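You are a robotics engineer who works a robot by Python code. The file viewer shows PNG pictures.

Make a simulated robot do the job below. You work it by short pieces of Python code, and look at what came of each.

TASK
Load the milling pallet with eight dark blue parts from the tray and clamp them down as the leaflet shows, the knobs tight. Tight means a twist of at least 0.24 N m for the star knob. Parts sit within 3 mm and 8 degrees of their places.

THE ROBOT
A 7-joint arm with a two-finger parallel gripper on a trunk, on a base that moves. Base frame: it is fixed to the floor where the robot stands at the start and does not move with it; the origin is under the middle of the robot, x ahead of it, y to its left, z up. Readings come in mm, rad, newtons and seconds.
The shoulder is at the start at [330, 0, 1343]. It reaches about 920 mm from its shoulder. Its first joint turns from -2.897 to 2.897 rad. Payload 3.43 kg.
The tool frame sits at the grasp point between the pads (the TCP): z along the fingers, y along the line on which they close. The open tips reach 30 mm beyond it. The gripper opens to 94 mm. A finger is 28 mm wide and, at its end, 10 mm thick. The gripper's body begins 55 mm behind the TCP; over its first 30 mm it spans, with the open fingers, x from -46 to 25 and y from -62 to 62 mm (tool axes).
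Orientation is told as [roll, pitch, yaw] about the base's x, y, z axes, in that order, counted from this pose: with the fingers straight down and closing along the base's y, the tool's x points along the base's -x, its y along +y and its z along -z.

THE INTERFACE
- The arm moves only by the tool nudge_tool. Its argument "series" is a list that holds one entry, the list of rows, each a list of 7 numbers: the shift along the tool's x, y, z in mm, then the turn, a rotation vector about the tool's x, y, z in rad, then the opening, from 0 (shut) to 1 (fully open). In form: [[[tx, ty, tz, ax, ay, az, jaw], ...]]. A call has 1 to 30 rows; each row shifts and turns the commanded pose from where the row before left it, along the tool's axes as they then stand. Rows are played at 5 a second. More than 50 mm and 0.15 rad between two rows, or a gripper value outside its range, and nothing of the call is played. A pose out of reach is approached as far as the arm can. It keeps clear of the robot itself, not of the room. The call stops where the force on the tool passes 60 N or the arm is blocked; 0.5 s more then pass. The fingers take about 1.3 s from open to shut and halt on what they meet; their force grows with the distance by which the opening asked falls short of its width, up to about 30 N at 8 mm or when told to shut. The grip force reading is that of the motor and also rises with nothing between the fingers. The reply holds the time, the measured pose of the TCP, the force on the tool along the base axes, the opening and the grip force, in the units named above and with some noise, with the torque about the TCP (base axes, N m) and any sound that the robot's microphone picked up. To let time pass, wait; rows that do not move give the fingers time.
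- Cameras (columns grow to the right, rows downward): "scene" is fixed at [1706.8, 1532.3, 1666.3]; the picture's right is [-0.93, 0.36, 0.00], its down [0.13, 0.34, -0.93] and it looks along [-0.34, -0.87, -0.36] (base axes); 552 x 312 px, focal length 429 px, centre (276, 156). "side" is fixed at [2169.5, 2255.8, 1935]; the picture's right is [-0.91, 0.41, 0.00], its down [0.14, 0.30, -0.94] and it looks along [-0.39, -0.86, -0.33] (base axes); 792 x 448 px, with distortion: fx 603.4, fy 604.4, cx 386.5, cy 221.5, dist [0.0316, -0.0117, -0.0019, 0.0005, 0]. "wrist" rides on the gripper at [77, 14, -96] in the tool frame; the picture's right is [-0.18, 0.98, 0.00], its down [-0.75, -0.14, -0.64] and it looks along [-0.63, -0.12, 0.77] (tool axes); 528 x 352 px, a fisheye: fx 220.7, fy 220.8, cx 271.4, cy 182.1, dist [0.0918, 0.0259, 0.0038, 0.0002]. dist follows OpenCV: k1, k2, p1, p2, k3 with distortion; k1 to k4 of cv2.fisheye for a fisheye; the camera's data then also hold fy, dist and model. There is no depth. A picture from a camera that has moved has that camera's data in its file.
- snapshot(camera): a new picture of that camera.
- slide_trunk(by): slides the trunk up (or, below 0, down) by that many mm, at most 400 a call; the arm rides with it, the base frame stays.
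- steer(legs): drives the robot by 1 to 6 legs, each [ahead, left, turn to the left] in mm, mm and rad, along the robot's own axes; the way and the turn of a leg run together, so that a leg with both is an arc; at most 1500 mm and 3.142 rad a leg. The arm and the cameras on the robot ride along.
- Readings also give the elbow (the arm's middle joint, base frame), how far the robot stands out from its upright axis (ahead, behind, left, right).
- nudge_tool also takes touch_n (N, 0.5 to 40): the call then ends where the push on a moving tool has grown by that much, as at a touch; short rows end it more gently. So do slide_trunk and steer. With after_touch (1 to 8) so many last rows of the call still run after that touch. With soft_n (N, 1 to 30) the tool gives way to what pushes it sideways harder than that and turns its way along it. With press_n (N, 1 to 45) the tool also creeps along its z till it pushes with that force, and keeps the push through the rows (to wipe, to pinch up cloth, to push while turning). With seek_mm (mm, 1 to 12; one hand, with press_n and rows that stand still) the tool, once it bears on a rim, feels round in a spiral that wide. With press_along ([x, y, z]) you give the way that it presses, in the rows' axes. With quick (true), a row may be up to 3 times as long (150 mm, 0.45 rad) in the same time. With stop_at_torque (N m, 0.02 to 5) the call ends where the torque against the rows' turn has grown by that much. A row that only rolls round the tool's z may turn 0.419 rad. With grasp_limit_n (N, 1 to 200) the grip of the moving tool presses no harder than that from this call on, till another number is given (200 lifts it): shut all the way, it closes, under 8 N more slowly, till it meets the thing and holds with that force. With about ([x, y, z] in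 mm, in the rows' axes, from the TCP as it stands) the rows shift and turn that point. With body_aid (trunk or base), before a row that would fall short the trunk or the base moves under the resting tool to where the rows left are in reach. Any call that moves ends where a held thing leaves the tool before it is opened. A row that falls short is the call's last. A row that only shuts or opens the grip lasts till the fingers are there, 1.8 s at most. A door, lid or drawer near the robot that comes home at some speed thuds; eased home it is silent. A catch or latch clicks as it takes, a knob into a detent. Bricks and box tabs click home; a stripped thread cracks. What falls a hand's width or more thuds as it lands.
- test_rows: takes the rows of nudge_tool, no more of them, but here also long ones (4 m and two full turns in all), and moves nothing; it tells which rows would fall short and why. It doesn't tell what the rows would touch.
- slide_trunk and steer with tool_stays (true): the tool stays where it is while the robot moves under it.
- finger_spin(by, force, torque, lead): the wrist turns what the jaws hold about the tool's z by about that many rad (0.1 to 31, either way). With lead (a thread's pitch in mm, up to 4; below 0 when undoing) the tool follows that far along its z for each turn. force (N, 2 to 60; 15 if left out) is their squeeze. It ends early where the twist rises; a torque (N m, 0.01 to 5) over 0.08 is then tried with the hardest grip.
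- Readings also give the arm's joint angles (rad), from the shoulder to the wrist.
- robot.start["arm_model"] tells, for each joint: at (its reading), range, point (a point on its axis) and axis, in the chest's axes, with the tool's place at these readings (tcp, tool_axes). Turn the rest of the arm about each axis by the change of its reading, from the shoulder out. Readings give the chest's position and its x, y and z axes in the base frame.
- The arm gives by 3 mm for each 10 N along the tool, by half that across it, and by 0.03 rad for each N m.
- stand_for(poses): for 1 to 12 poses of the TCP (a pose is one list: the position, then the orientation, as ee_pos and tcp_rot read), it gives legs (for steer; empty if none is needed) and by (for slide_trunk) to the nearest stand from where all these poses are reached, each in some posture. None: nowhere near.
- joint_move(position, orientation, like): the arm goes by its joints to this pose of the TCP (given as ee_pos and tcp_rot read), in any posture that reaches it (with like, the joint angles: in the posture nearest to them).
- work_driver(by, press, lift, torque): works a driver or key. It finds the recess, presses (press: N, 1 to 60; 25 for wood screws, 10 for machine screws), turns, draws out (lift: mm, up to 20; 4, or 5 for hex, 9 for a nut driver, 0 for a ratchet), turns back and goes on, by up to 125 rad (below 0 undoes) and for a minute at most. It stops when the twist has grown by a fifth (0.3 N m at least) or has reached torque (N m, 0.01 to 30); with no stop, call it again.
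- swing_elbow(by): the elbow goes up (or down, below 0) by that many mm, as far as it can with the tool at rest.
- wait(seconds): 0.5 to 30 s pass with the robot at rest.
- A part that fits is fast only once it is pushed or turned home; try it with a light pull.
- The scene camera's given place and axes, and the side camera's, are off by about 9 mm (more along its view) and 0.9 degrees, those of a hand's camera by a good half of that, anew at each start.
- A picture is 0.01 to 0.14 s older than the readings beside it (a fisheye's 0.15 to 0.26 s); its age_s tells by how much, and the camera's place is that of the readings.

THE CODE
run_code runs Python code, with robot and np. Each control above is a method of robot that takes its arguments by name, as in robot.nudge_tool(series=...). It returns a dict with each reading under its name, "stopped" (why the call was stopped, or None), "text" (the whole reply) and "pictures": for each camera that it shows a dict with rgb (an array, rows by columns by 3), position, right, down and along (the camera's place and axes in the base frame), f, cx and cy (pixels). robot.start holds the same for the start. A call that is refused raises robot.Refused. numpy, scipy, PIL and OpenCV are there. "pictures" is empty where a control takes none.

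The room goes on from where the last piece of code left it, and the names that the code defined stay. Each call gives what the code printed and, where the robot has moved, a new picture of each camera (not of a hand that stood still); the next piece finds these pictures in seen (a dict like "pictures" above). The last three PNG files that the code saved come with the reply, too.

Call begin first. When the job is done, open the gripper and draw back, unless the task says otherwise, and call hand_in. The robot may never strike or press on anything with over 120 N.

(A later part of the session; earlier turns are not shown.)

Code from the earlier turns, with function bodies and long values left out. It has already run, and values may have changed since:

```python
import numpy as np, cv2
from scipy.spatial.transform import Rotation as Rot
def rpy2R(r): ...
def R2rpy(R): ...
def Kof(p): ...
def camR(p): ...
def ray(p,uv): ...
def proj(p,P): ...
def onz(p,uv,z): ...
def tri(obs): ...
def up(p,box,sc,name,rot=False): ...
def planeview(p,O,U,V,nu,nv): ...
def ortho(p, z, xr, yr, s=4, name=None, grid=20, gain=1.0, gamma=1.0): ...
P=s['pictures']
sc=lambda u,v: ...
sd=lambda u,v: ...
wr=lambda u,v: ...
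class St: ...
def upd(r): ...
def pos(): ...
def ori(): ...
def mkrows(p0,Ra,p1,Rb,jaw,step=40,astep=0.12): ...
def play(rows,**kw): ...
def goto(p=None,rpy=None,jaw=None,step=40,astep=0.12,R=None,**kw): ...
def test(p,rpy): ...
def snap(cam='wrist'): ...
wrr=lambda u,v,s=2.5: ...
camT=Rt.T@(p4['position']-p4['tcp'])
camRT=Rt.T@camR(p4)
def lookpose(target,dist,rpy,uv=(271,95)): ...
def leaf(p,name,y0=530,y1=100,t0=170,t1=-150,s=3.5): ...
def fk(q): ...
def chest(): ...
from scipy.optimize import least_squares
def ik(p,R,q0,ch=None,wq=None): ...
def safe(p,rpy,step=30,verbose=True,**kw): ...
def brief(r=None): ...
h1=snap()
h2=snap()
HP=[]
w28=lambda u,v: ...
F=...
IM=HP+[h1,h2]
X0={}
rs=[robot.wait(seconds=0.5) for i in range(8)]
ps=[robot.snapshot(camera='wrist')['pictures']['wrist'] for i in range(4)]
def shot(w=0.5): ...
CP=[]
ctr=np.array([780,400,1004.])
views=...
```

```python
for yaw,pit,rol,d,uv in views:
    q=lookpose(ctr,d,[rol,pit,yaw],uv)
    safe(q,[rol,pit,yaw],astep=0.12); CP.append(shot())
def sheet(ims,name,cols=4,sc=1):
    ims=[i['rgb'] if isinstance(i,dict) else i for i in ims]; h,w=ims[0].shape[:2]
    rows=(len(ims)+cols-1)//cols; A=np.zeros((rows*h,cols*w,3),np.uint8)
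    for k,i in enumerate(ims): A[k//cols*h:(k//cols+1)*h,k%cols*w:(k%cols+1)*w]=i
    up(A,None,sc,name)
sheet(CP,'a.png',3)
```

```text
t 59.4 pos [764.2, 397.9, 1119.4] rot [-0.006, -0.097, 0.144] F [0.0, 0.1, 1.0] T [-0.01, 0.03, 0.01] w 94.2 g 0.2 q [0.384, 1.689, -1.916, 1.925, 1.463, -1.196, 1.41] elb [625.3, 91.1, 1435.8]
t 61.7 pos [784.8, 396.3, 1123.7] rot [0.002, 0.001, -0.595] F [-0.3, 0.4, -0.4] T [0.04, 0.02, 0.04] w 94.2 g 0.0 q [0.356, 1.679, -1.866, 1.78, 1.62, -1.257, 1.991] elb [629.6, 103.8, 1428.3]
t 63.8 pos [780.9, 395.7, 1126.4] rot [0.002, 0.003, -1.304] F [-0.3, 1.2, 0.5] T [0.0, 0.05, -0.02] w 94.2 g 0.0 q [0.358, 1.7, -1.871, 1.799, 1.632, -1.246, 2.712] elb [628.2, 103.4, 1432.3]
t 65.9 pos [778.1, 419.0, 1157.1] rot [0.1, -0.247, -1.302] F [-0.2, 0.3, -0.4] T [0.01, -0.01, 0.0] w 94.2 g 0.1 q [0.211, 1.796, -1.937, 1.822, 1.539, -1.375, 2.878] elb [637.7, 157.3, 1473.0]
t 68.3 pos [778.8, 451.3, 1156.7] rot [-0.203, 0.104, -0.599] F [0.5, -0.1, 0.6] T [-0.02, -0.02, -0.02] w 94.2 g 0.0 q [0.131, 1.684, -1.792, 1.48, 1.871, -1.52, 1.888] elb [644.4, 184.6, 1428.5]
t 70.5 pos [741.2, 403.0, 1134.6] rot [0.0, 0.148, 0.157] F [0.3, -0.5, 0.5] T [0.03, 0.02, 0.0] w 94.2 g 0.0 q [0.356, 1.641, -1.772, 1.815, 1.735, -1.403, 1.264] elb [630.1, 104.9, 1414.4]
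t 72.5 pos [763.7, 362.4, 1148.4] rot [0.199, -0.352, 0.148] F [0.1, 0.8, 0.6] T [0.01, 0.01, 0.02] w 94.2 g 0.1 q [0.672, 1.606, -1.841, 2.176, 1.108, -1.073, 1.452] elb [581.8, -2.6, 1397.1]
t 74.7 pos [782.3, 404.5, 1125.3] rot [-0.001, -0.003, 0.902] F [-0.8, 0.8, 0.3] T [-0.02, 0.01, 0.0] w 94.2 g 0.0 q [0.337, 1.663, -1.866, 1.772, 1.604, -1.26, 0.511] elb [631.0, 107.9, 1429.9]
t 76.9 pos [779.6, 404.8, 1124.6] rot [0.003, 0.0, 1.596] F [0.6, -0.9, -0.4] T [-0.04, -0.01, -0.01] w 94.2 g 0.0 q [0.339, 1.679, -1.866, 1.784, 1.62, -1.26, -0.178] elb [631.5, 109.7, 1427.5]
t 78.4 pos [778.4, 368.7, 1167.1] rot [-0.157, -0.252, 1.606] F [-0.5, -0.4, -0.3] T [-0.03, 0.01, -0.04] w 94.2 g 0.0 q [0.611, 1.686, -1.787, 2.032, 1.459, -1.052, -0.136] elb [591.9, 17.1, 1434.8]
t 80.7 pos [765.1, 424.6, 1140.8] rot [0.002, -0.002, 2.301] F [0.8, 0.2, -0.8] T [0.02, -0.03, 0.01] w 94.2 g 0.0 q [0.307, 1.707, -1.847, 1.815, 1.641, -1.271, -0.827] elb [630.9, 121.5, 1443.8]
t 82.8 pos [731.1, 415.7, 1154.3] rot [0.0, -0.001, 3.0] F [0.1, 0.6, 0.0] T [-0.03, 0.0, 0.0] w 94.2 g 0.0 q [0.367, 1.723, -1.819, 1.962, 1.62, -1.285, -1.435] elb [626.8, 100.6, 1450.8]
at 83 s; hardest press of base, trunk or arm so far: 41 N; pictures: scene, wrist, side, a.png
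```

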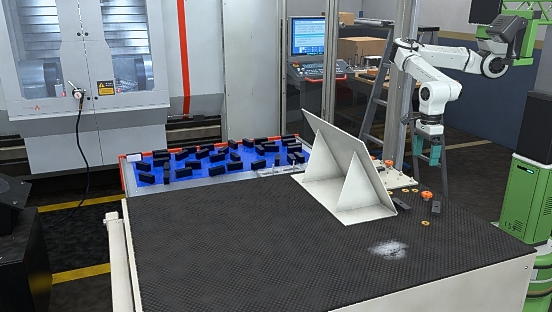

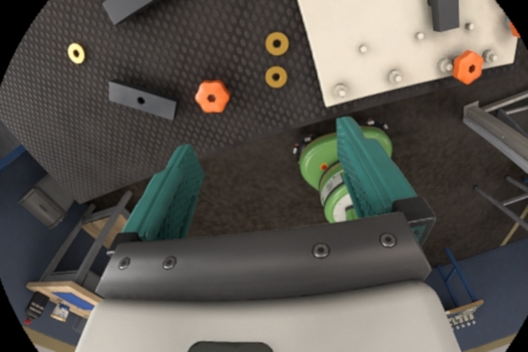

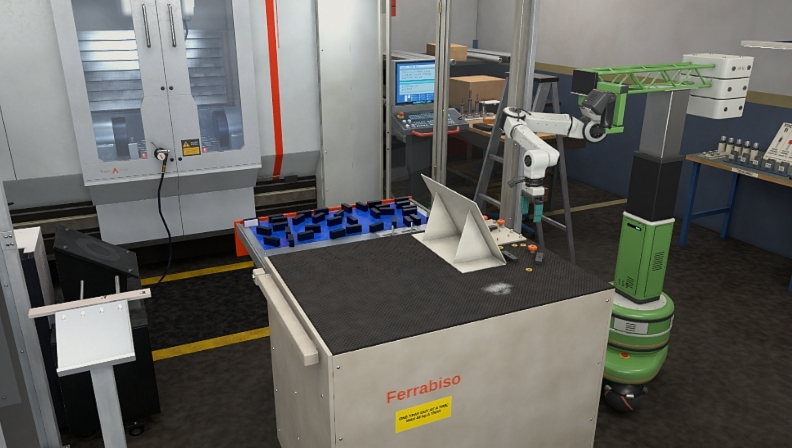

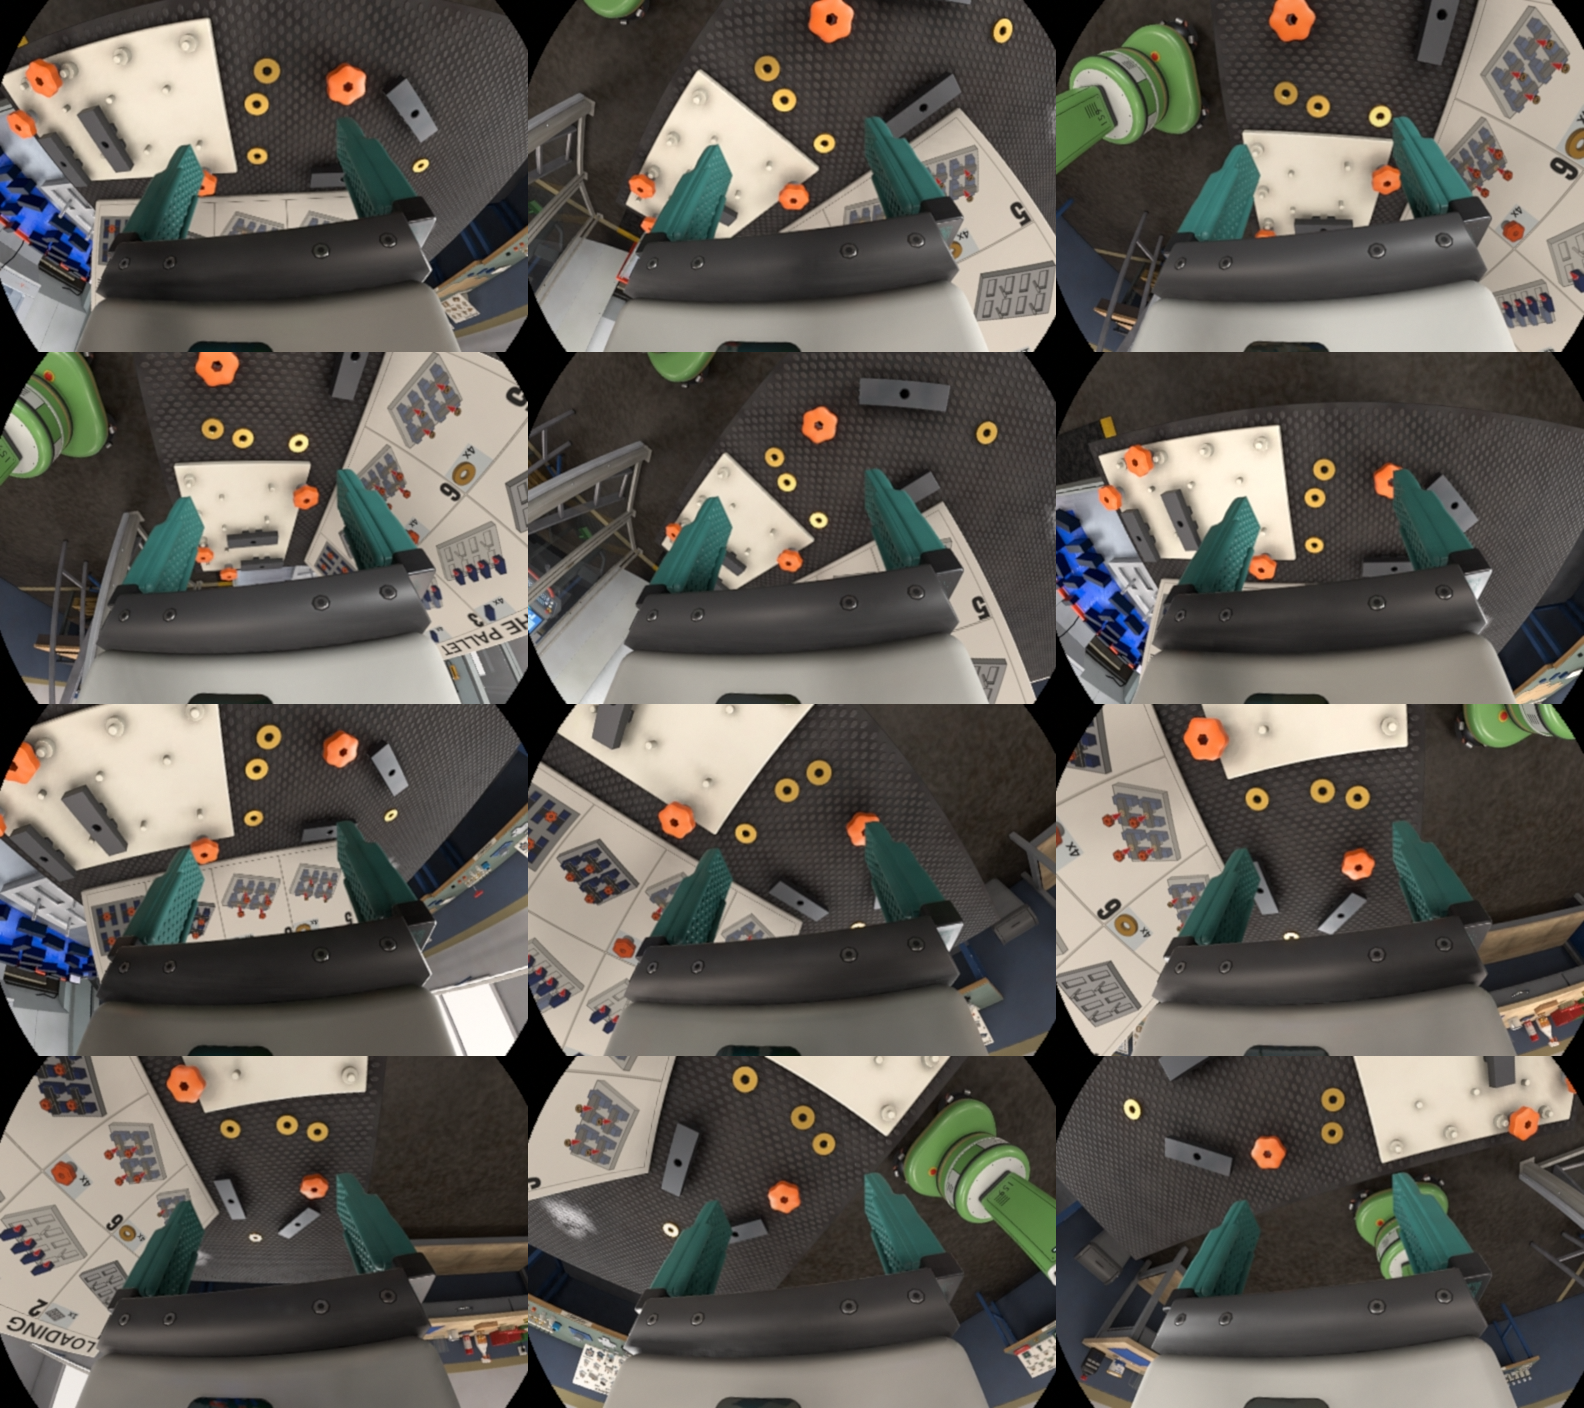

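```python
from scipy import ndimage as ndi
def blob(p,X,kind,half=None,s=5):
    half=half or (22 if kind=='w' else 30)
    im=planeview(p,[X[0]+half,X[1]+half,X[2]],[0,-1/s,0],[-1/s,0,0],2*half*s,2*half*s).astype(float)
    uv=proj(p,X)[0]
    if not(8<uv[0]<520 and 8<uv[1]<240): return None
    if kind=='w':
        v=im[...,0]; bg=np.percentile(v,30); fg=np.percentile(v,90); 
        if fg-bg<60: return None
        m=v>(bg+fg)/2
    else:
        v=(im[...,0]-im[...,2])/(im[...,0]+20); m=v>0.38
    m=ndi.binary_fill_holes(m); lab,nl=ndi.label(m)
    if nl==0: return None
    c=half*s; best=None
    ar=ndi.sum(m,lab,range(1,nl+1)); cm=np.array(ndi.center_of_mass(m,lab,range(1,nl+1)))
    ok=[i for i in range(nl) if ar[i]/s/s>150]
    if not ok: return None
    i=min(ok,key=lambda i:np.hypot(*(cm[i]-c))); mm=lab==i+1
    if mm[0].any() or mm[-1].any() or mm[:,0].any() or mm[:,-1].any(): return None
    ys,xs=np.nonzero(mm); ev=np.sqrt(np.linalg.eigvalsh(np.cov(ys,xs)))*4/s
    cnt=cv2.findContours(mm.astype(np.uint8),cv2.RETR_EXTERNAL,cv2.CHAIN_APPROX_NONE)[0][0]
    sol=cv2.contourArea(cnt)/cv2.contourArea(cv2.convexHull(cnt))
    Pw=np.array([X[0]+half-cm[i][0]/s,X[1]+half-cm[i][1]/s,X[2]])
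    return dict(P=Pw,uv=proj(p,Pw)[0],d=ev,sol=sol)
ALL=CP+HP+[h1,h2]; obs=[]
names=['wA','wB','wC','wD','k1','k2','k3','k4']; XI={k:X0[k].copy() for k in names}
for k in names:
    if k[0]=='k': XI[k][2]-=5
for j,p in enumerate(ALL):
    for k in names:
        b=blob(p,XI[k],k[0])
        if b is None: continue
        good=(b['sol']>0.97 and b['d'][1]/b['d'][0]<1.15) if k[0]=='w' else (b['sol']>0.93 and b['d'][0]>31 and b['d'][1]/b['d'][0]<1.3)
        print(j,k,b['P'],b['d'],round(b['sol'],3),good)
        if good: obs.append((j,k,b['uv']))
```

```text
0 wA [ 839.45  380.51 1003.89] [23.73 24.24] 0.99 True
0 wB [ 773.57  384.98 1004.12] [23.55 23.84] 0.989 True
0 wC [ 740.53  396.81 1004.01] [23.54 23.57] 0.99 True
0 wD [ 862.25  601.94 1003.9 ] [23.9  24.35] 0.987 True
0 k1 [ 748.12  466.39 1021.12] [38.38 41.41] 0.977 True
0 k2 [ 706.09  187.62 1030.95] [36.63 46.3 ] 0.965 True
0 k3 [ 746.81  112.75 1030.82] [35.99 50.57] 0.984 False
0 k4 [ 860.41  321.28 1029.4 ] [21.22 49.31] 0.909 False
1 wA [ 837.84  382.86 1003.89] [23.78 24.09] 0.989 True
1 wB [ 771.79  387.31 1004.12] [23.62 23.96] 0.991 True
1 wC [ 738.7   399.04 1004.01] [23.52 23.85] 0.992 True
1 wD [ 861.68  606.12 1003.9 ] [23.59 23.82] 0.99 True
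1 k1 [ 747.29  468.49 1021.12] [35.43 38.79] 0.98 True
1 k2 [ 704.1   189.86 1030.95] [38.02 49.17] 0.966 True
1 k4 [ 856.2   316.44 1029.4 ] [38.58 47.22] 0.975 True
2 wA [ 836.91  387.46 1003.89] [23.86 24.05] 0.989 True
2 wB [ 770.71  392.07 1004.12] [23.68 24.03] 0.99 True
2 wC [ 737.51  403.89 1004.01] [23.49 23.93] 0.99 True
2 k1 [ 745.01  472.44 1021.12] [35.5  38.89] 0.977 True
3 wA [ 836.01  388.46 1003.89] [23.78 24.23] 0.988 True
3 wB [ 770.31  392.97 1004.12] [23.62 24.05] 0.99 True
3 wC [ 737.44  404.52 1004.01] [23.47 23.92] 0.99 True
3 k1 [ 745.25  470.56 1021.12] [32.08 39.32] 0.976 True
4 wA [ 837.08  382.47 1003.89] [24.3  24.76] 0.987 True
4 wB [ 770.75  387.17 1004.12] [24.1  24.62] 0.989 True
4 wC [ 737.54  398.93 1004.01] [23.7  24.32] 0.99 True
4 wD [ 861.31  606.16 1003.9 ] [23.67 23.79] 0.99 True
4 k1 [ 745.55  468.55 1021.12] [38.55 40.18] 0.978 True
4 k4 [ 855.84  315.91 1029.4 ] [38.49 48.95] 0.983 True
5 wA [ 839.42  379.65 1003.89] [24.02 24.38] 0.988 True
5 wB [ 773.04  384.27 1004.12] [23.69 24.19] 0.991 True
5 wC [ 739.96  396.1  1004.01] [23.82 23.85] 0.991 True
5 k1 [ 747.13  460.21 1021.12] [26.44 43.51] 0.836 False
5 k2 [ 705.05  185.7  1030.95] [36.81 45.87] 0.965 True
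5 k3 [ 746.04  110.76 1030.82] [36.83 47.65] 0.977 True
5 k4 [ 858.18  313.18 1029.4 ] [37.47 48.89] 0.975 False
6 wA [ 837.87  379.88 1003.89] [23.49 24.39] 0.988 True
6 wB [ 772.5   384.59 1004.12] [23.5  23.66] 0.99 True
6 wC [ 739.64  396.46 1004.01] [23.36 23.52] 0.991 True
6 wD [ 860.89  600.28 1003.9 ] [23.9  25.17] 0.987 True
6 k1 [ 747.04  465.35 1021.12] [38.27 44.52] 0.977 True
6 k2 [ 710.13  191.44 1030.95] [21.61 44.39] 0.966 False
6 k4 [ 854.54  315.97 1029.4 ] [34.43 47.64] 0.982 False
7 wA [ 843.91  379.2  1003.89] [23.56 23.97] 0.989 True
7 wB [ 777.75  383.9  1004.12] [23.33 23.5 ] 0.989 True
7 wC [ 744.72  395.75 1004.01] [23.39 23.5 ] 0.991 True
7 wD [ 862.69  594.52 1003.9 ] [14.48 25.27] 0.939 False
7 k1 [ 754.1   458.39 1021.12] [27.01 43.06] 0.797 False
7 k4 [ 861.89  312.67 1029.4 ] [37.76 43.88] 0.977 True
8 wA [ 848.34  381.41 1003.89] [23.64 23.93] 0.99 True
8 wB [ 781.89  385.98 1004.12] [23.5  23.54] 0.99 True
8 wC [ 748.77  397.8  1004.01] [23.51 23.74] 0.989 True
8 k1 [ 756.48  467.25 1021.12] [38.41 45.1 ] 0.979 True
8 k4 [ 866.6   314.58 1029.4 ] [37.33 40.55] 0.979 True
9 wA [ 847.25  380.84 1003.89] [23.64 23.94] 0.989 True
9 wB [ 781.1   385.22 1004.12] [23.62 23.81] 0.991 True
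9 wC [ 748.07  396.93 1004.01] [23.62 23.7 ] 0.988 True
9 wD [ 870.87  601.73 1003.9 ] [24.64 26.55] 0.98 True
9 k1 [ 754.32  464.77 1021.12] [37.54 47.98] 0.879 False
9 k4 [ 865.64  313.82 1029.4 ] [36.99 41.32] 0.963 True
10 wA [ 848.82  386.43 1003.89] [23.55 23.78] 0.991 True
10 wB [ 782.57  391.1  1004.12] [23.48 23.49] 0.989 True
10 wC [ 749.41  402.9  1004.01] [23.6  23.71] 0.99 True
10 k1 [ 757.01  472.03 1021.12] [37.78 43.98] 0.945 True
11 wB [ 781.36  394.43 1004.12] [23.37 23.56] 0.991 True
11 wC [ 748.33  406.34 1004.01] [23.41 23.65] 0.991 True
12 wA [ 838.01  380.5  1003.89] [23.87 24.64] 0.988 True
12 wB [ 772.09  385.11 1004.12] [23.78 24.43] 0.989 True
12 wC [ 739.14  396.82 1004.01] [23.65 24.1 ] 0.989 True
12 k1 [ 747.11  465.6  1021.12] [36.77 42.16] 0.932 True
12 k2 [ 704.45  188.74 1030.95] [35.99 47.46] 0.967 False
12 k3 [ 744.91  114.17 1030.82] [35.85 49.72] 0.981 False
12 k4 [ 846.64  309.47 1029.4 ] [17.44 41.69] 0.974 False
13 wA [ 839.57  379.09 1003.89] [23.95 24.28] 0.99 True
13 wB [ 773.76  383.85 1004.12] [23.69 23.97] 0.989 True
13 wC [ 740.8   395.84 1004.01] [23.73 23.79] 0.99 True
13 wD [ 862.82  600.86 1003.9 ] [24.09 25.2 ] 0.986 True
13 k1 [ 747.39  463.   1021.12] [40.33 42.54] 0.842 False
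13 k2 [ 706.56  185.44 1030.95] [34.79 40.3 ] 0.977 True
13 k3 [ 747.1   110.24 1030.82] [37.01 43.31] 0.966 True
13 k4 [ 858.01  312.28 1029.4 ] [39.88 46.96] 0.98 True
14 wA [ 838.63  381.07 1003.89] [24.13 24.57] 0.989 True
14 wB [ 772.84  385.72 1004.12] [23.67 24.33] 0.988 True
14 wC [ 739.94  397.7  1004.01] [23.66 24.38] 0.991 True
14 wD [ 861.68  601.75 1003.9 ] [24.43 26.35] 0.984 True
14 k1 [ 743.82  461.72 1021.12] [35.31 50.96] 0.707 False
14 k2 [ 706.08  185.99 1030.95] [33.81 36.48] 0.964 True
14 k3 [ 747.06  110.19 1030.82] [36.56 39.45] 0.968 True
15 wA [ 839.17  380.14 1003.89] [23.64 23.97] 0.989 True
15 wD [ 862.45  601.04 1003.9 ] [24.25 25.73] 0.985 True
15 k4 [ 857.71  311.71 1029.4 ] [34.84 43.69] 0.941 True
16 wA [ 839.51  379.66 1003.89] [23.59 23.95] 0.99 True
16 wD [ 862.53  601.57 1003.9 ] [23.49 23.78] 0.989 True
16 k4 [ 857.93  313.43 1029.4 ] [37.37 44.94] 0.981 True
at 83 s; hardest press of base, trunk or arm so far: 41 N; pictures: none, as the robot has not moved
```

```python
def corr(p,d):
    q=dict(p); Rc=camR(p); Rn=Rc@Rot.from_rotvec(d[3:6]).as_matrix()
    q['position']=p['position']+Rc@d[:3]; q['right'],q['down'],q['along']=Rn.T
    if len(d)>6: q['f']=p['f']*(1+d[6]); q['fy']=p['fy']*(1+d[6])
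    return q
def solve(obs,nd=6):
    ks=sorted(set(k for j,k,u in obs))
    def f(x):
        C=[corr(p,x[:nd]) for p in ALL]; X=dict(zip(ks,x[nd:].reshape(-1,3)))
        return np.concatenate([(proj(C[j],X[k])[0]-u)*(1 if k[0]=='w' else 0.25) for j,k,u in obs])
    s=least_squares(f,np.r_[np.zeros(nd),np.concatenate([XI[k] for k in ks])],loss='soft_l1',f_scale=0.4,x_scale=np.r_[1,1,1,[.003]*(nd-3),np.ones(3*len(ks))])
    res=s.fun.reshape(-1,2); cov=np.linalg.inv(s.jac.T@s.jac)*np.mean(s.fun**2)
    print('d',s.x[:3],s.x[3:nd]*1000,'sd',np.sqrt(np.diag(cov))[:3],np.sqrt(np.diag(cov))[3:nd]*1000,'rms',np.sqrt(np.mean(s.fun**2)))
    X=dict(zip(ks,s.x[nd:].reshape(-1,3))); print(X)
    return s.x[:nd],X,res
d6,XW,res=solve(obs); d7,_,_=solve(obs,7)
for j in range(len(ALL)): print(j,[tuple(np.round(r,2).tolist()) for (jj,k,u),r in zip(obs,res) if jj==j and k[0]=='w'])
p=ALL[0]; pc=corr(p,d6); print(p['R'].T@(p['position']-p['tcp']),p['R'].T@(pc['position']-p['tcp']))
```

```text
d [5.93 0.4  1.35] [-7.69 -1.29 -0.94] sd [0.46 0.58 0.49] [2.17 1.68 1.01] rms 0.3442992346867307
{'k1': array([ 751.13,  470.56, 1022.35]), 'k2': array([ 709.19,  191.22, 1030.42]), 'k3': array([ 749.97,  115.6 , 1030.9 ]), 'k4': array([ 861.65,  317.98, 1028.61]), 'wA': array([ 842.56,  385.29, 1004.29]), 'wB': array([ 776.49,  389.97, 1004.12]), 'wC': array([ 743.38,  401.79, 1004.04]), 'wD': array([ 866.18,  607.24, 1004.01])}
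d [ 5.57  0.66 -0.42] [-6.66  0.34 -1.13  6.89] sd [0.5  0.61 1.12] [2.29 1.92 1.   3.95] rms 0.33574016594908435
{'k1': array([ 750.98,  470.66, 1022.3 ]), 'k2': array([ 709.4 ,  191.14, 1030.16]), 'k3': array([ 750.56,  115.29, 1029.93]), 'k4': array([ 861.82,  317.98, 1028.54]), 'wA': array([ 842.62,  385.36, 1004.25]), 'wB': array([ 776.52,  389.96, 1004.02]), 'wC': array([ 743.35,  401.76, 1003.94]), 'wD': array([ 866.49,  607.62, 1003.52])}
0 [(-0.54, -0.07), (-0.48, -0.13), (-0.57, -0.1), (-0.44, 0.29)]
1 [(-0.37, -0.8), (-0.44, -1.22), (-0.51, -1.4), (-0.11, -0.62)]
2 [(0.02, 0.01), (0.0, -0.2), (0.05, -0.18)]
3 [(0.42, 0.14), (0.36, -0.09), (0.29, -0.19)]
4 [(0.17, -0.14), (0.2, -0.29), (0.21, -0.37), (0.16, 0.24)]
5 [(0.11, 0.16), (0.2, 0.43), (0.2, 0.5)]
6 [(-0.09, 0.14), (-0.32, 0.18), (-0.53, 0.34), (-0.36, -0.04)]
7 [(-0.09, 0.21), (-0.17, 0.26), (-0.11, 0.21)]
8 [(0.59, 0.2), (0.41, 0.31), (0.4, 0.33)]
9 [(-0.12, 0.42), (-0.15, 0.59), (-0.13, 0.67), (0.18, -0.29)]
10 [(0.1, -0.76), (0.26, -0.71), (0.24, -0.65)]
11 [(0.28, 0.16), (0.35, 0.21)]
12 [(-0.1, 0.42), (-0.12, 0.6), (-0.16, 0.7)]
13 [(0.55, -0.39), (0.58, -0.55), (0.56, -0.61), (0.35, -0.22)]
14 [(-0.72, 0.2), (-0.66, 0.07), (-0.58, -0.01), (-0.25, 0.33)]
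15 [(-0.03, -0.09), (0.36, 0.08)]
16 [(0.19, -0.34), (0.11, 0.01)]
[ 76.33  14.8  -95.57] [ 74.1   20.41 -94.79]
at 83 s; hardest press of base, trunk or arm so far: 41 N; pictures: none, as the robot has not moved
```

```python
for p in ALL: print(p['R'].T@(p['position']-p['tcp']), 1000*Rot.from_matrix(camRT.T@p['R'].T@camR(p)).as_rotvec(), p['age_s'])
mT=np.mean([p['R'].T@(p['position']-p['tcp']) for p in ALL],0); mR=Rot.from_matrix([p['R'].T@camR(p) for p in ALL]).mean().as_matrix()
def fromtcp(p):
    q=dict(p); q['position']=p['tcp']+p['R']@mT; q['right'],q['down'],q['along']=(p['R']@mR).T; return q
A0=ALL; ALL=[fromtcp(p) for p in A0]; dT,XT,res=solve(obs); ALL=A0
```

```text
[ 76.33  14.8  -95.57] [ 0.4   0.84 -0.29] 0.213
[ 75.34  13.94 -96.95] [0.19 0.34 1.17] 0.215
[ 77.18  13.7  -96.32] [ 0.24 -0.38  1.85] 0.218
[ 76.38  14.98 -97.04] [-0.61 -0.72  0.82] 0.237
[ 75.99  12.88 -95.73] [-1.14  1.6   1.55] 0.223
[ 77.9   15.46 -96.93] [-0.26  0.73  0.73] 0.242
[ 78.16  15.74 -96.62] [-2.19  1.7   2.87] 0.228
[ 76.34  13.85 -96.37] [-2.53  0.13  3.79] 0.214
[ 77.39  14.16 -95.86] [ 0.08 -0.81  1.02] 0.233
[ 78.1   14.73 -95.4 ] [-1.44  0.87  0.09] 0.235
[ 75.4   14.84 -96.07] [-1.17  0.97  1.48] 0.237
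[ 75.48  15.28 -95.48] [ 0.11 -0.53 -0.66] 0.24
[ 78.02  13.37 -96.22] [1.2  1.39 1.44] 0.233
[ 76.98  12.61 -96.7 ] [1.34 1.01 1.31] 0.236
[ 78.07  15.03 -96.33] [-1.63  0.05 -1.27] 0.221
[ 76.09  14.08 -97.05] [-1.25 -0.75  0.55] 0.212
[ 76.7   14.4  -96.13] [-1.76  3.21 -0.08] 0.231
d [6.18 2.09 3.19] [ 1.15 -1.77 -0.89] sd [0.71 0.91 0.9 ] [3.22 2.58 1.88] rms 0.504658588251757
{'k1': array([ 751.78,  470.53, 1021.88]), 'k2': array([ 710.  ,  191.84, 1029.96]), 'k3': array([ 751.53,  115.65, 1028.98]), 'k4': array([ 861.42,  319.12, 1027.92]), 'wA': array([ 842.66,  385.69, 1003.86]), 'wB': array([ 777.02,  390.37, 1004.02]), 'wC': array([ 744.05,  402.1 , 1004.19]), 'wD': array([ 867.  ,  608.25, 1002.28])}
at 83 s; hardest press of base, trunk or arm so far: 41 N; pictures: none, as the robot has not moved
```

```python
print('posts',onz(P['wrist'],[wr(165,85),wr(90,240)],0), 'ladder',onz(P['side'],[(573,262)],0))
DC=d6.copy()
def shot(w=0.5):
    upd(robot.wait(seconds=w)); p=snap(); return corr(p,DC)
safe([760,350,1200],[0,0,1.5]); safe([800,220,1230],[0,-0.2,0.0])
r=upd(robot.steer(legs=[[0,-280,0],[200,0,0]])); brief(); print(r['robot x, y, heading'],r['stands out'],r['chest position'])
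g1=shot(); up(g1,None,2.8,'a.png',rot=True)
```

```text
posts [[   63.85 -1553.8      0.  ]
 [  297.87 -2087.93     0.  ]] ladder [[-1061.88 -1257.23     0.  ]]
t 86.6 pos [759.4, 348.6, 1200.3] rot [0.004, 0.004, 1.497] F [-0.2, 0.1, -0.1] T [-0.03, 0.0, 0.02] w 94.2 g 0.1 q [0.508, 1.838, -1.787, 1.953, 1.749, -1.279, -0.11] elb [604.4, 56.8, 1496.0]
t 90.2 pos [803.1, 219.2, 1226.8] rot [0.001, -0.199, 0.01] F [0.3, 0.2, -0.2] T [0.0, 0.01, 0.01] w 94.2 g 0.0 q [0.81, 1.892, -1.778, 2.035, 1.581, -1.173, 1.213] elb [541.3, -32.6, 1514.3]
t 94.3 pos [1000.3, -74.9, 1227.0] rot [-0.001, -0.197, -0.005] F [0.1, -0.8, 1.1] T [0.0, -0.03, 0.01] w 94.2 g 0.1 q [0.806, 1.892, -1.78, 2.033, 1.581, -1.175, 1.222] elb [740.1, -327.0, 1512.2]
[139.4, -85.4, -0.018] [895.0, 450.0, 314.0, 329.0] [469.7, -90.0, 1404.5]
at 95 s; hardest press of base, trunk or arm so far: 41 N; pictures: scene, wrist, side, a.png
```

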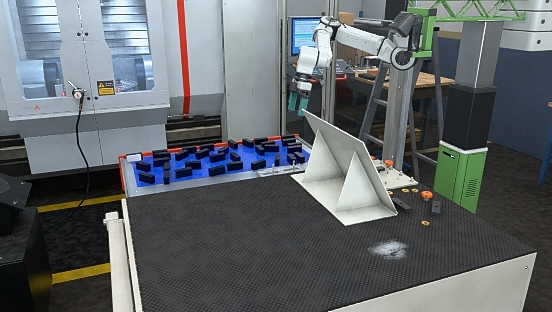

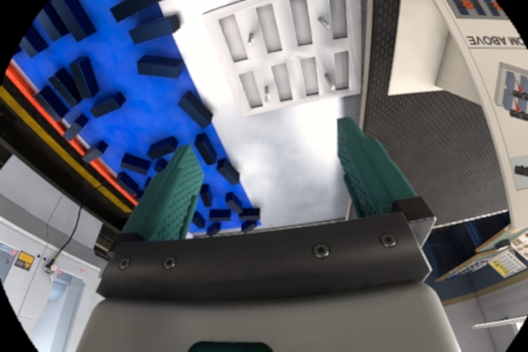

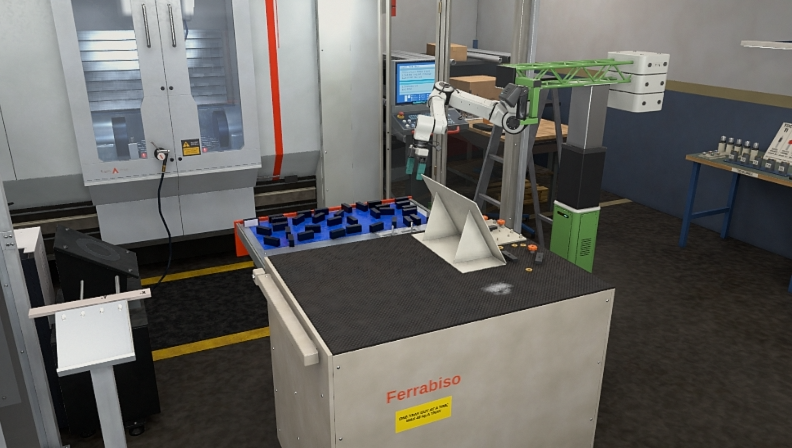

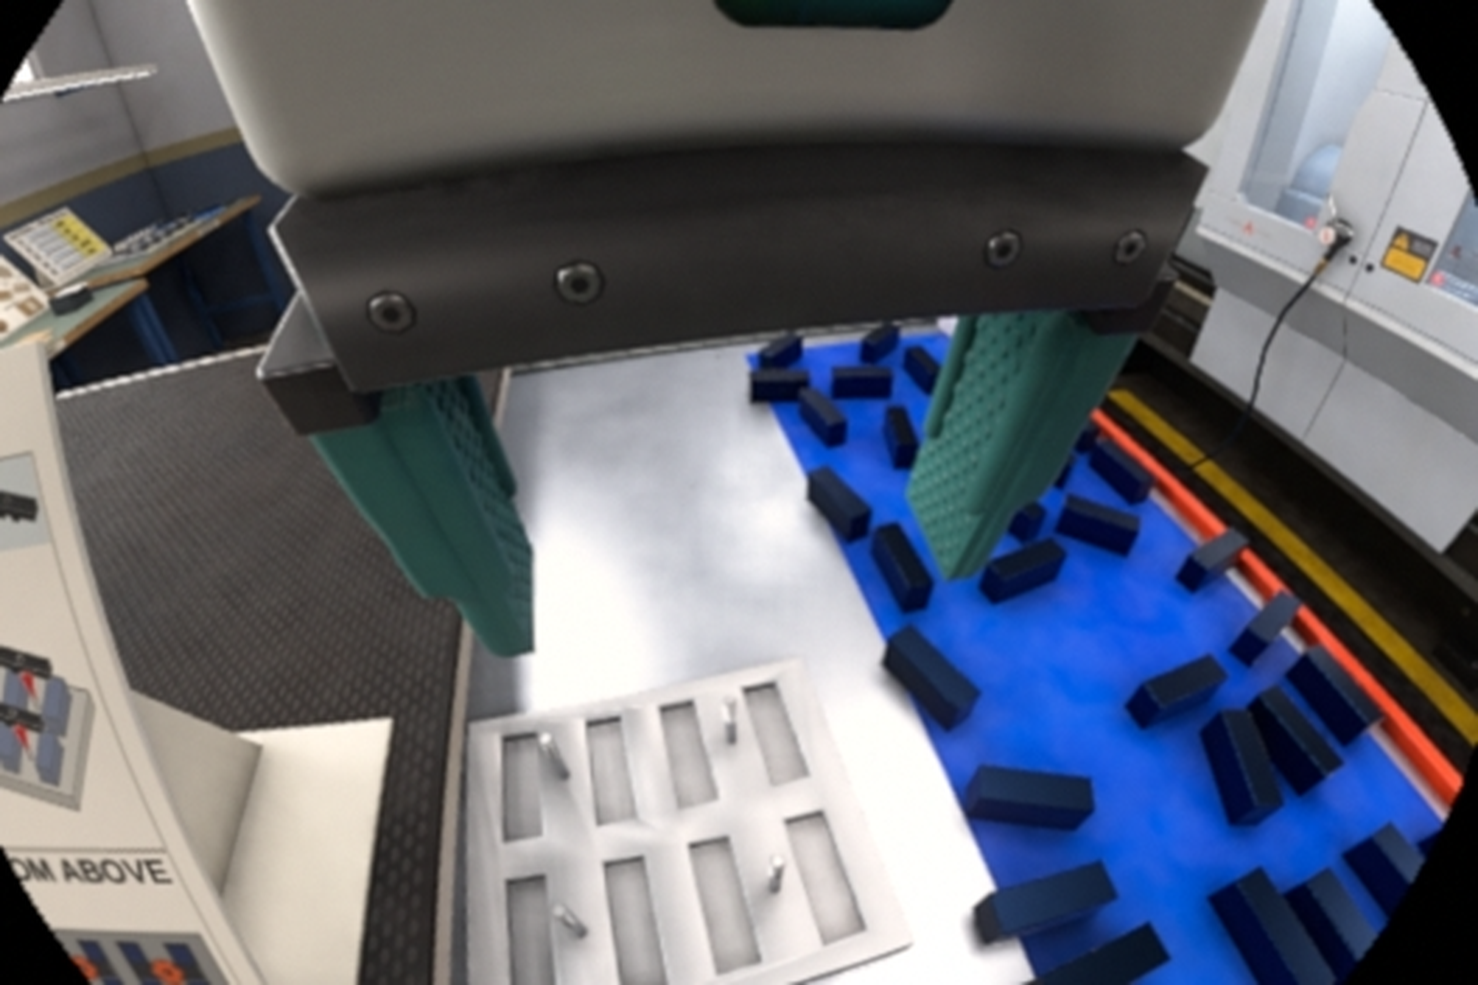

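```python
r=upd(robot.slide_trunk(by=-50)); brief()
G=[]
for q,rp in [([1000,-50,1120],[0,0,0]),([960,-130,1110],[0,0,0.3]),([950,-10,1110],[0,0,-0.2]),([1040,-60,1100],[0,0,0.1]),([1000,-70,1110],[0,0,1.2])]:
    safe(q,rp); G.append(shot())
sheet(G,'a.png',3)
ortho(G[0],950,(900,1130),(-190,90),5,'b.png')
ortho(G[1],950,(900,1130),(-190,90),5,'c.png')
```

```text
t 96.0 pos [1000.6, -75.5, 1178.5] rot [-0.001, -0.199, -0.005] F [0.7, 0.1, 0.8] T [0.0, 0.02, 0.0] w 94.2 g 0.0 q [0.806, 1.885, -1.784, 2.032, 1.574, -1.173, 1.223] elb [737.1, -323.2, 1463.0]
t 97.1 pos [998.7, -50.1, 1119.4] rot [0.004, 0.001, -0.002] F [-0.2, -0.5, 0.4] T [0.01, 0.01, 0.01] w 94.2 g 0.0 q [0.668, 1.791, -1.847, 1.866, 1.714, -1.246, 1.131] elb [773.6, -293.0, 1423.2]
t 98.7 pos [962.3, -130.3, 1110.5] rot [-0.002, 0.002, 0.301] F [0.9, -0.1, 0.9] T [0.04, -0.01, 0.0] w 94.2 g 0.1 q [0.888, 1.794, -1.855, 2.018, 1.656, -1.223, 0.77] elb [721.7, -353.3, 1425.9]
t 100.6 pos [950.0, -11.4, 1109.4] rot [0.005, -0.003, -0.202] F [-0.1, -1.1, -0.2] T [0.02, 0.01, -0.04] w 94.2 g 0.0 q [0.658, 1.791, -1.854, 2.049, 1.641, -1.216, 1.539] elb [773.4, -286.2, 1423.6]
t 102.2 pos [1040.8, -57.8, 1099.8] rot [0.001, 0.0, 0.104] F [-0.1, -0.7, -0.2] T [0.01, 0.01, 0.02] w 94.2 g 0.0 q [0.606, 1.726, -1.861, 1.682, 1.702, -1.269, 0.916] elb [790.9, -272.3, 1399.5]
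t 105.3 pos [997.0, -72.0, 1110.1] rot [0.001, 0.005, 1.206] F [-0.6, 0.3, -0.6] T [0.0, 0.01, 0.01] w 94.2 g 0.0 q [0.723, 1.735, -1.817, 1.878, 1.656, -1.295, -0.094] elb [763.7, -309.4, 1402.6]
at 106 s; hardest press of base, trunk or arm so far: 41 N; pictures: scene, wrist, side, a.png, b.png, c.png
```

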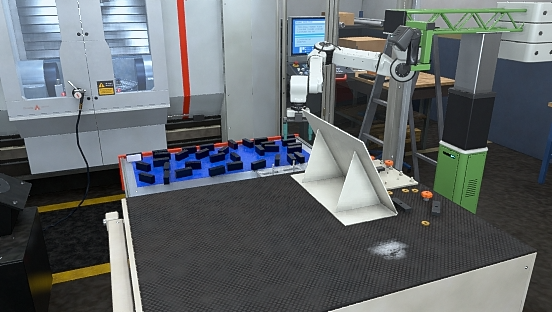

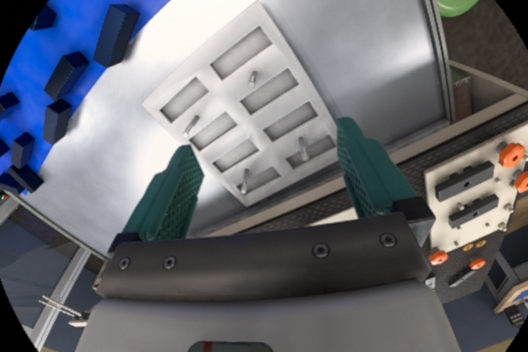

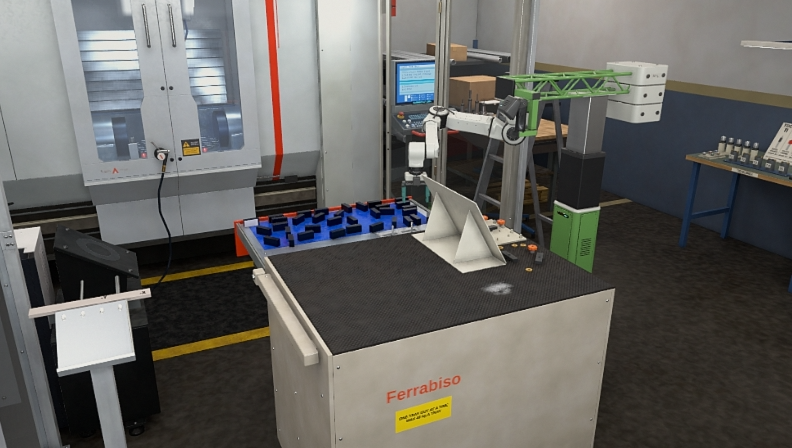

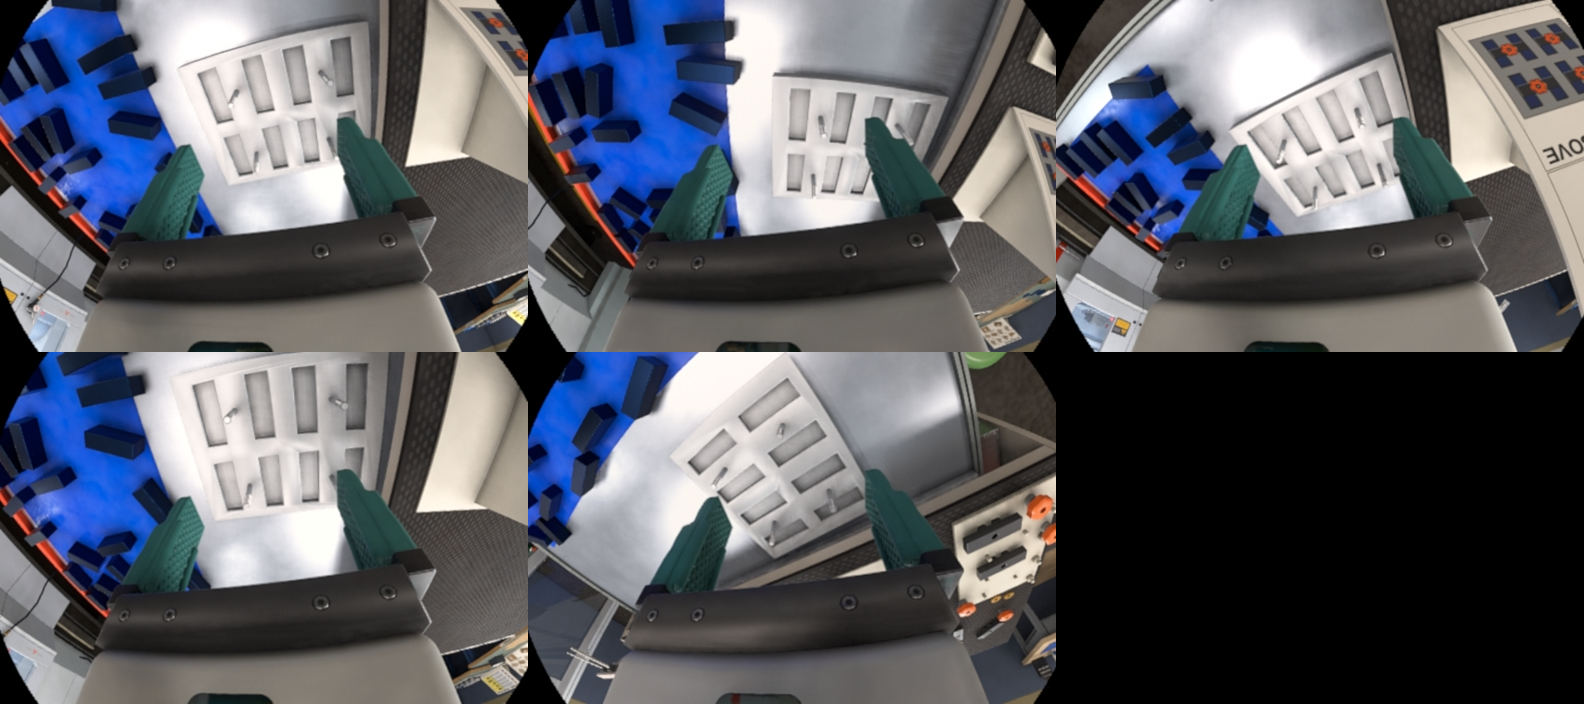

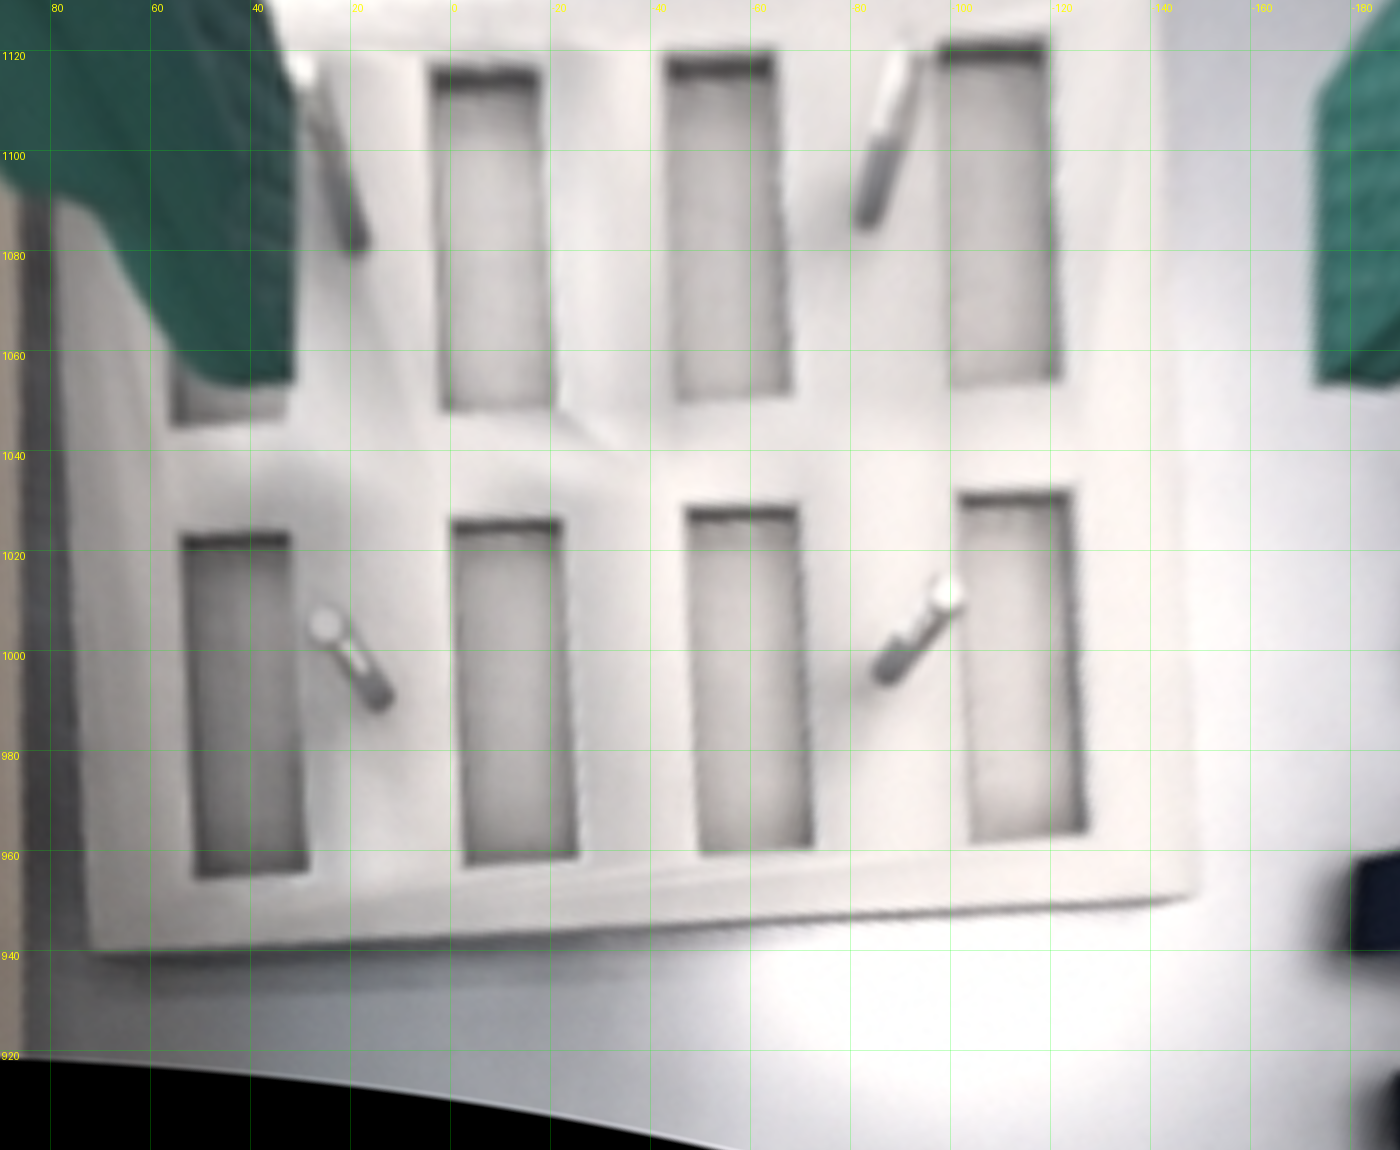

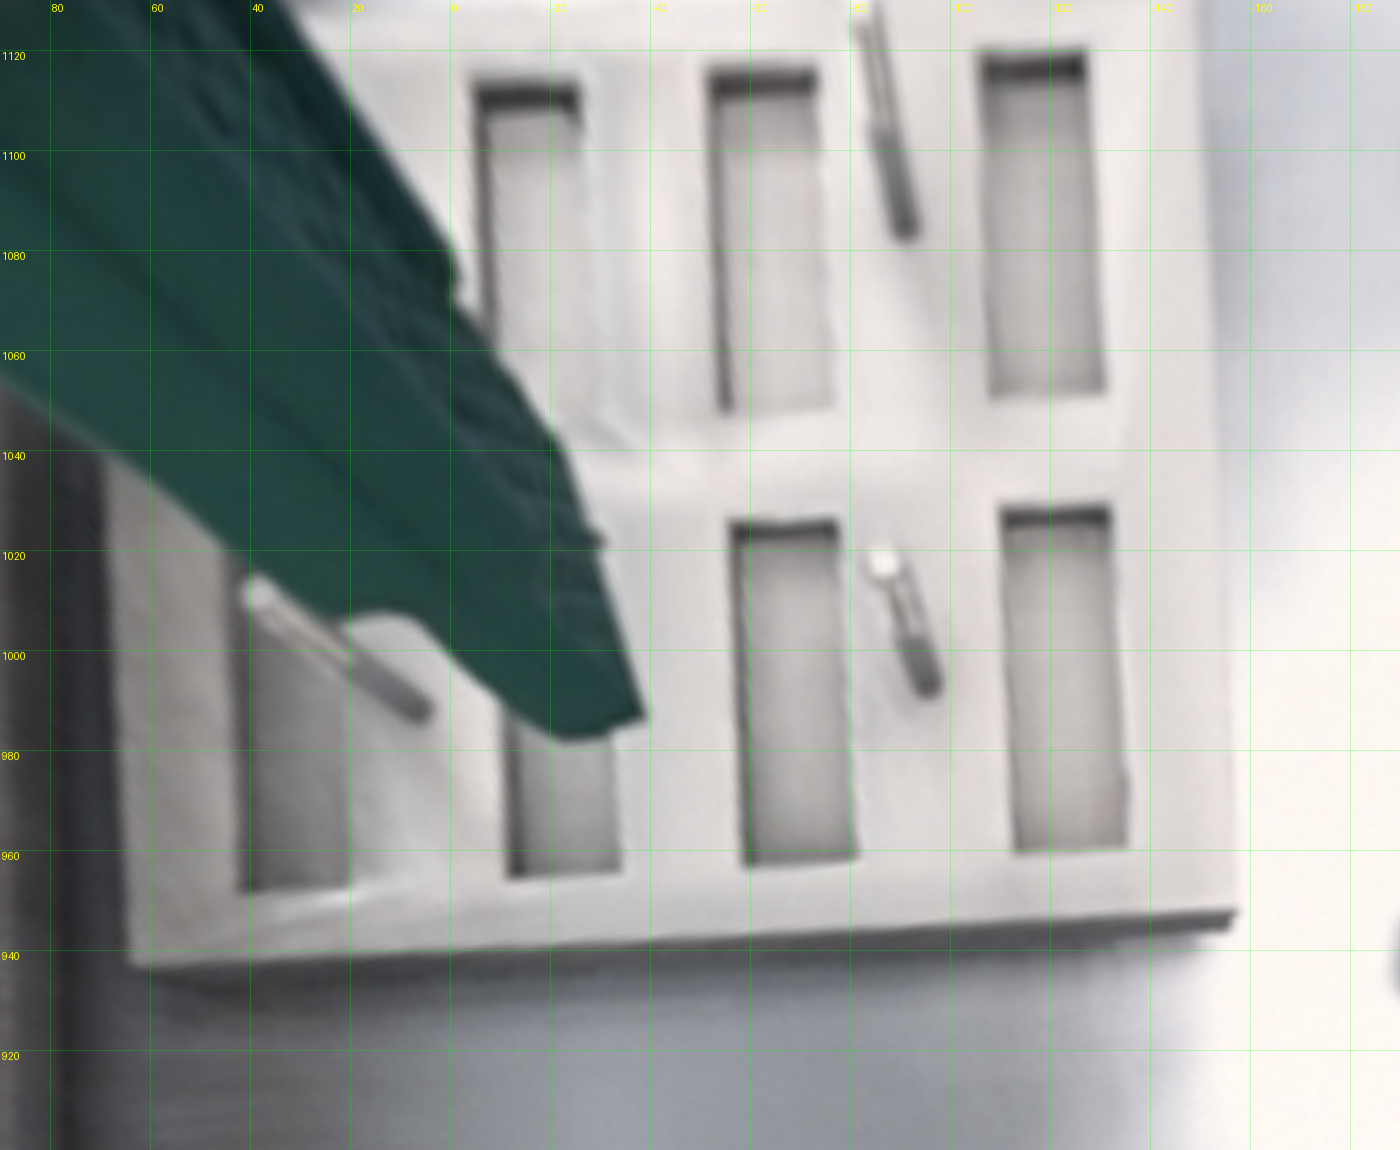

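```python
def o2uv(p,z,xr,yr,s,u,v): return proj(p,[xr[1]-v/s,yr[1]-u/s,z])[0]
oo=lambda p,u,v:o2uv(p,950,(900,1130),(-190,90),5,u,v)
for nme,a,b in [('pk NR near-right',(1090,834),(1130,848)),('pk NL near-left',(192,881),(238,896)),('pk FR far-right',(1047,36),(1088,47)),('corner',(88,950),(130,965)),('studNL top',(326,625),(258,595)),('studNR top',(947,594),(883,562)),('studNL base',(377,696),(416,709)),('studNR base',(888,670),(928,686))]:
    print(nme,tri([(G[0],oo(G[0],*a)),(G[1],oo(G[1],*b))]))
ortho(G[3],929,(930,1160),(-170,110),5,'a.png')
ortho(G[4],929,(930,1160),(-170,110),5,'b.png')
```

```text
pk NR near-right (array([ 966.6 , -136.21,  928.04]), [0.17, 0.21])
pk NL near-left (array([956.75,  59.1 , 925.63]), [0.23, 0.23])
pk FR far-right (array([1139.71, -126.99,  928.34]), [0.34, 0.36])
corner (array([941.38,  81.05, 927.76]), [0.08, 0.09])
studNL top (array([995.97,  18.36, 980.18]), [0.17, 0.17])
studNR top (array([1001.67,  -91.82,  980.04]), [0.32, 0.34])
studNL base (array([996.2 ,  18.05, 929.39]), [0.2, 0.21])
studNR base (array([1002.01,  -92.4 ,  927.86]), [0.04, 0.07])
at 106 s; hardest press of base, trunk or arm so far: 41 N; pictures: a.png, b.png
```

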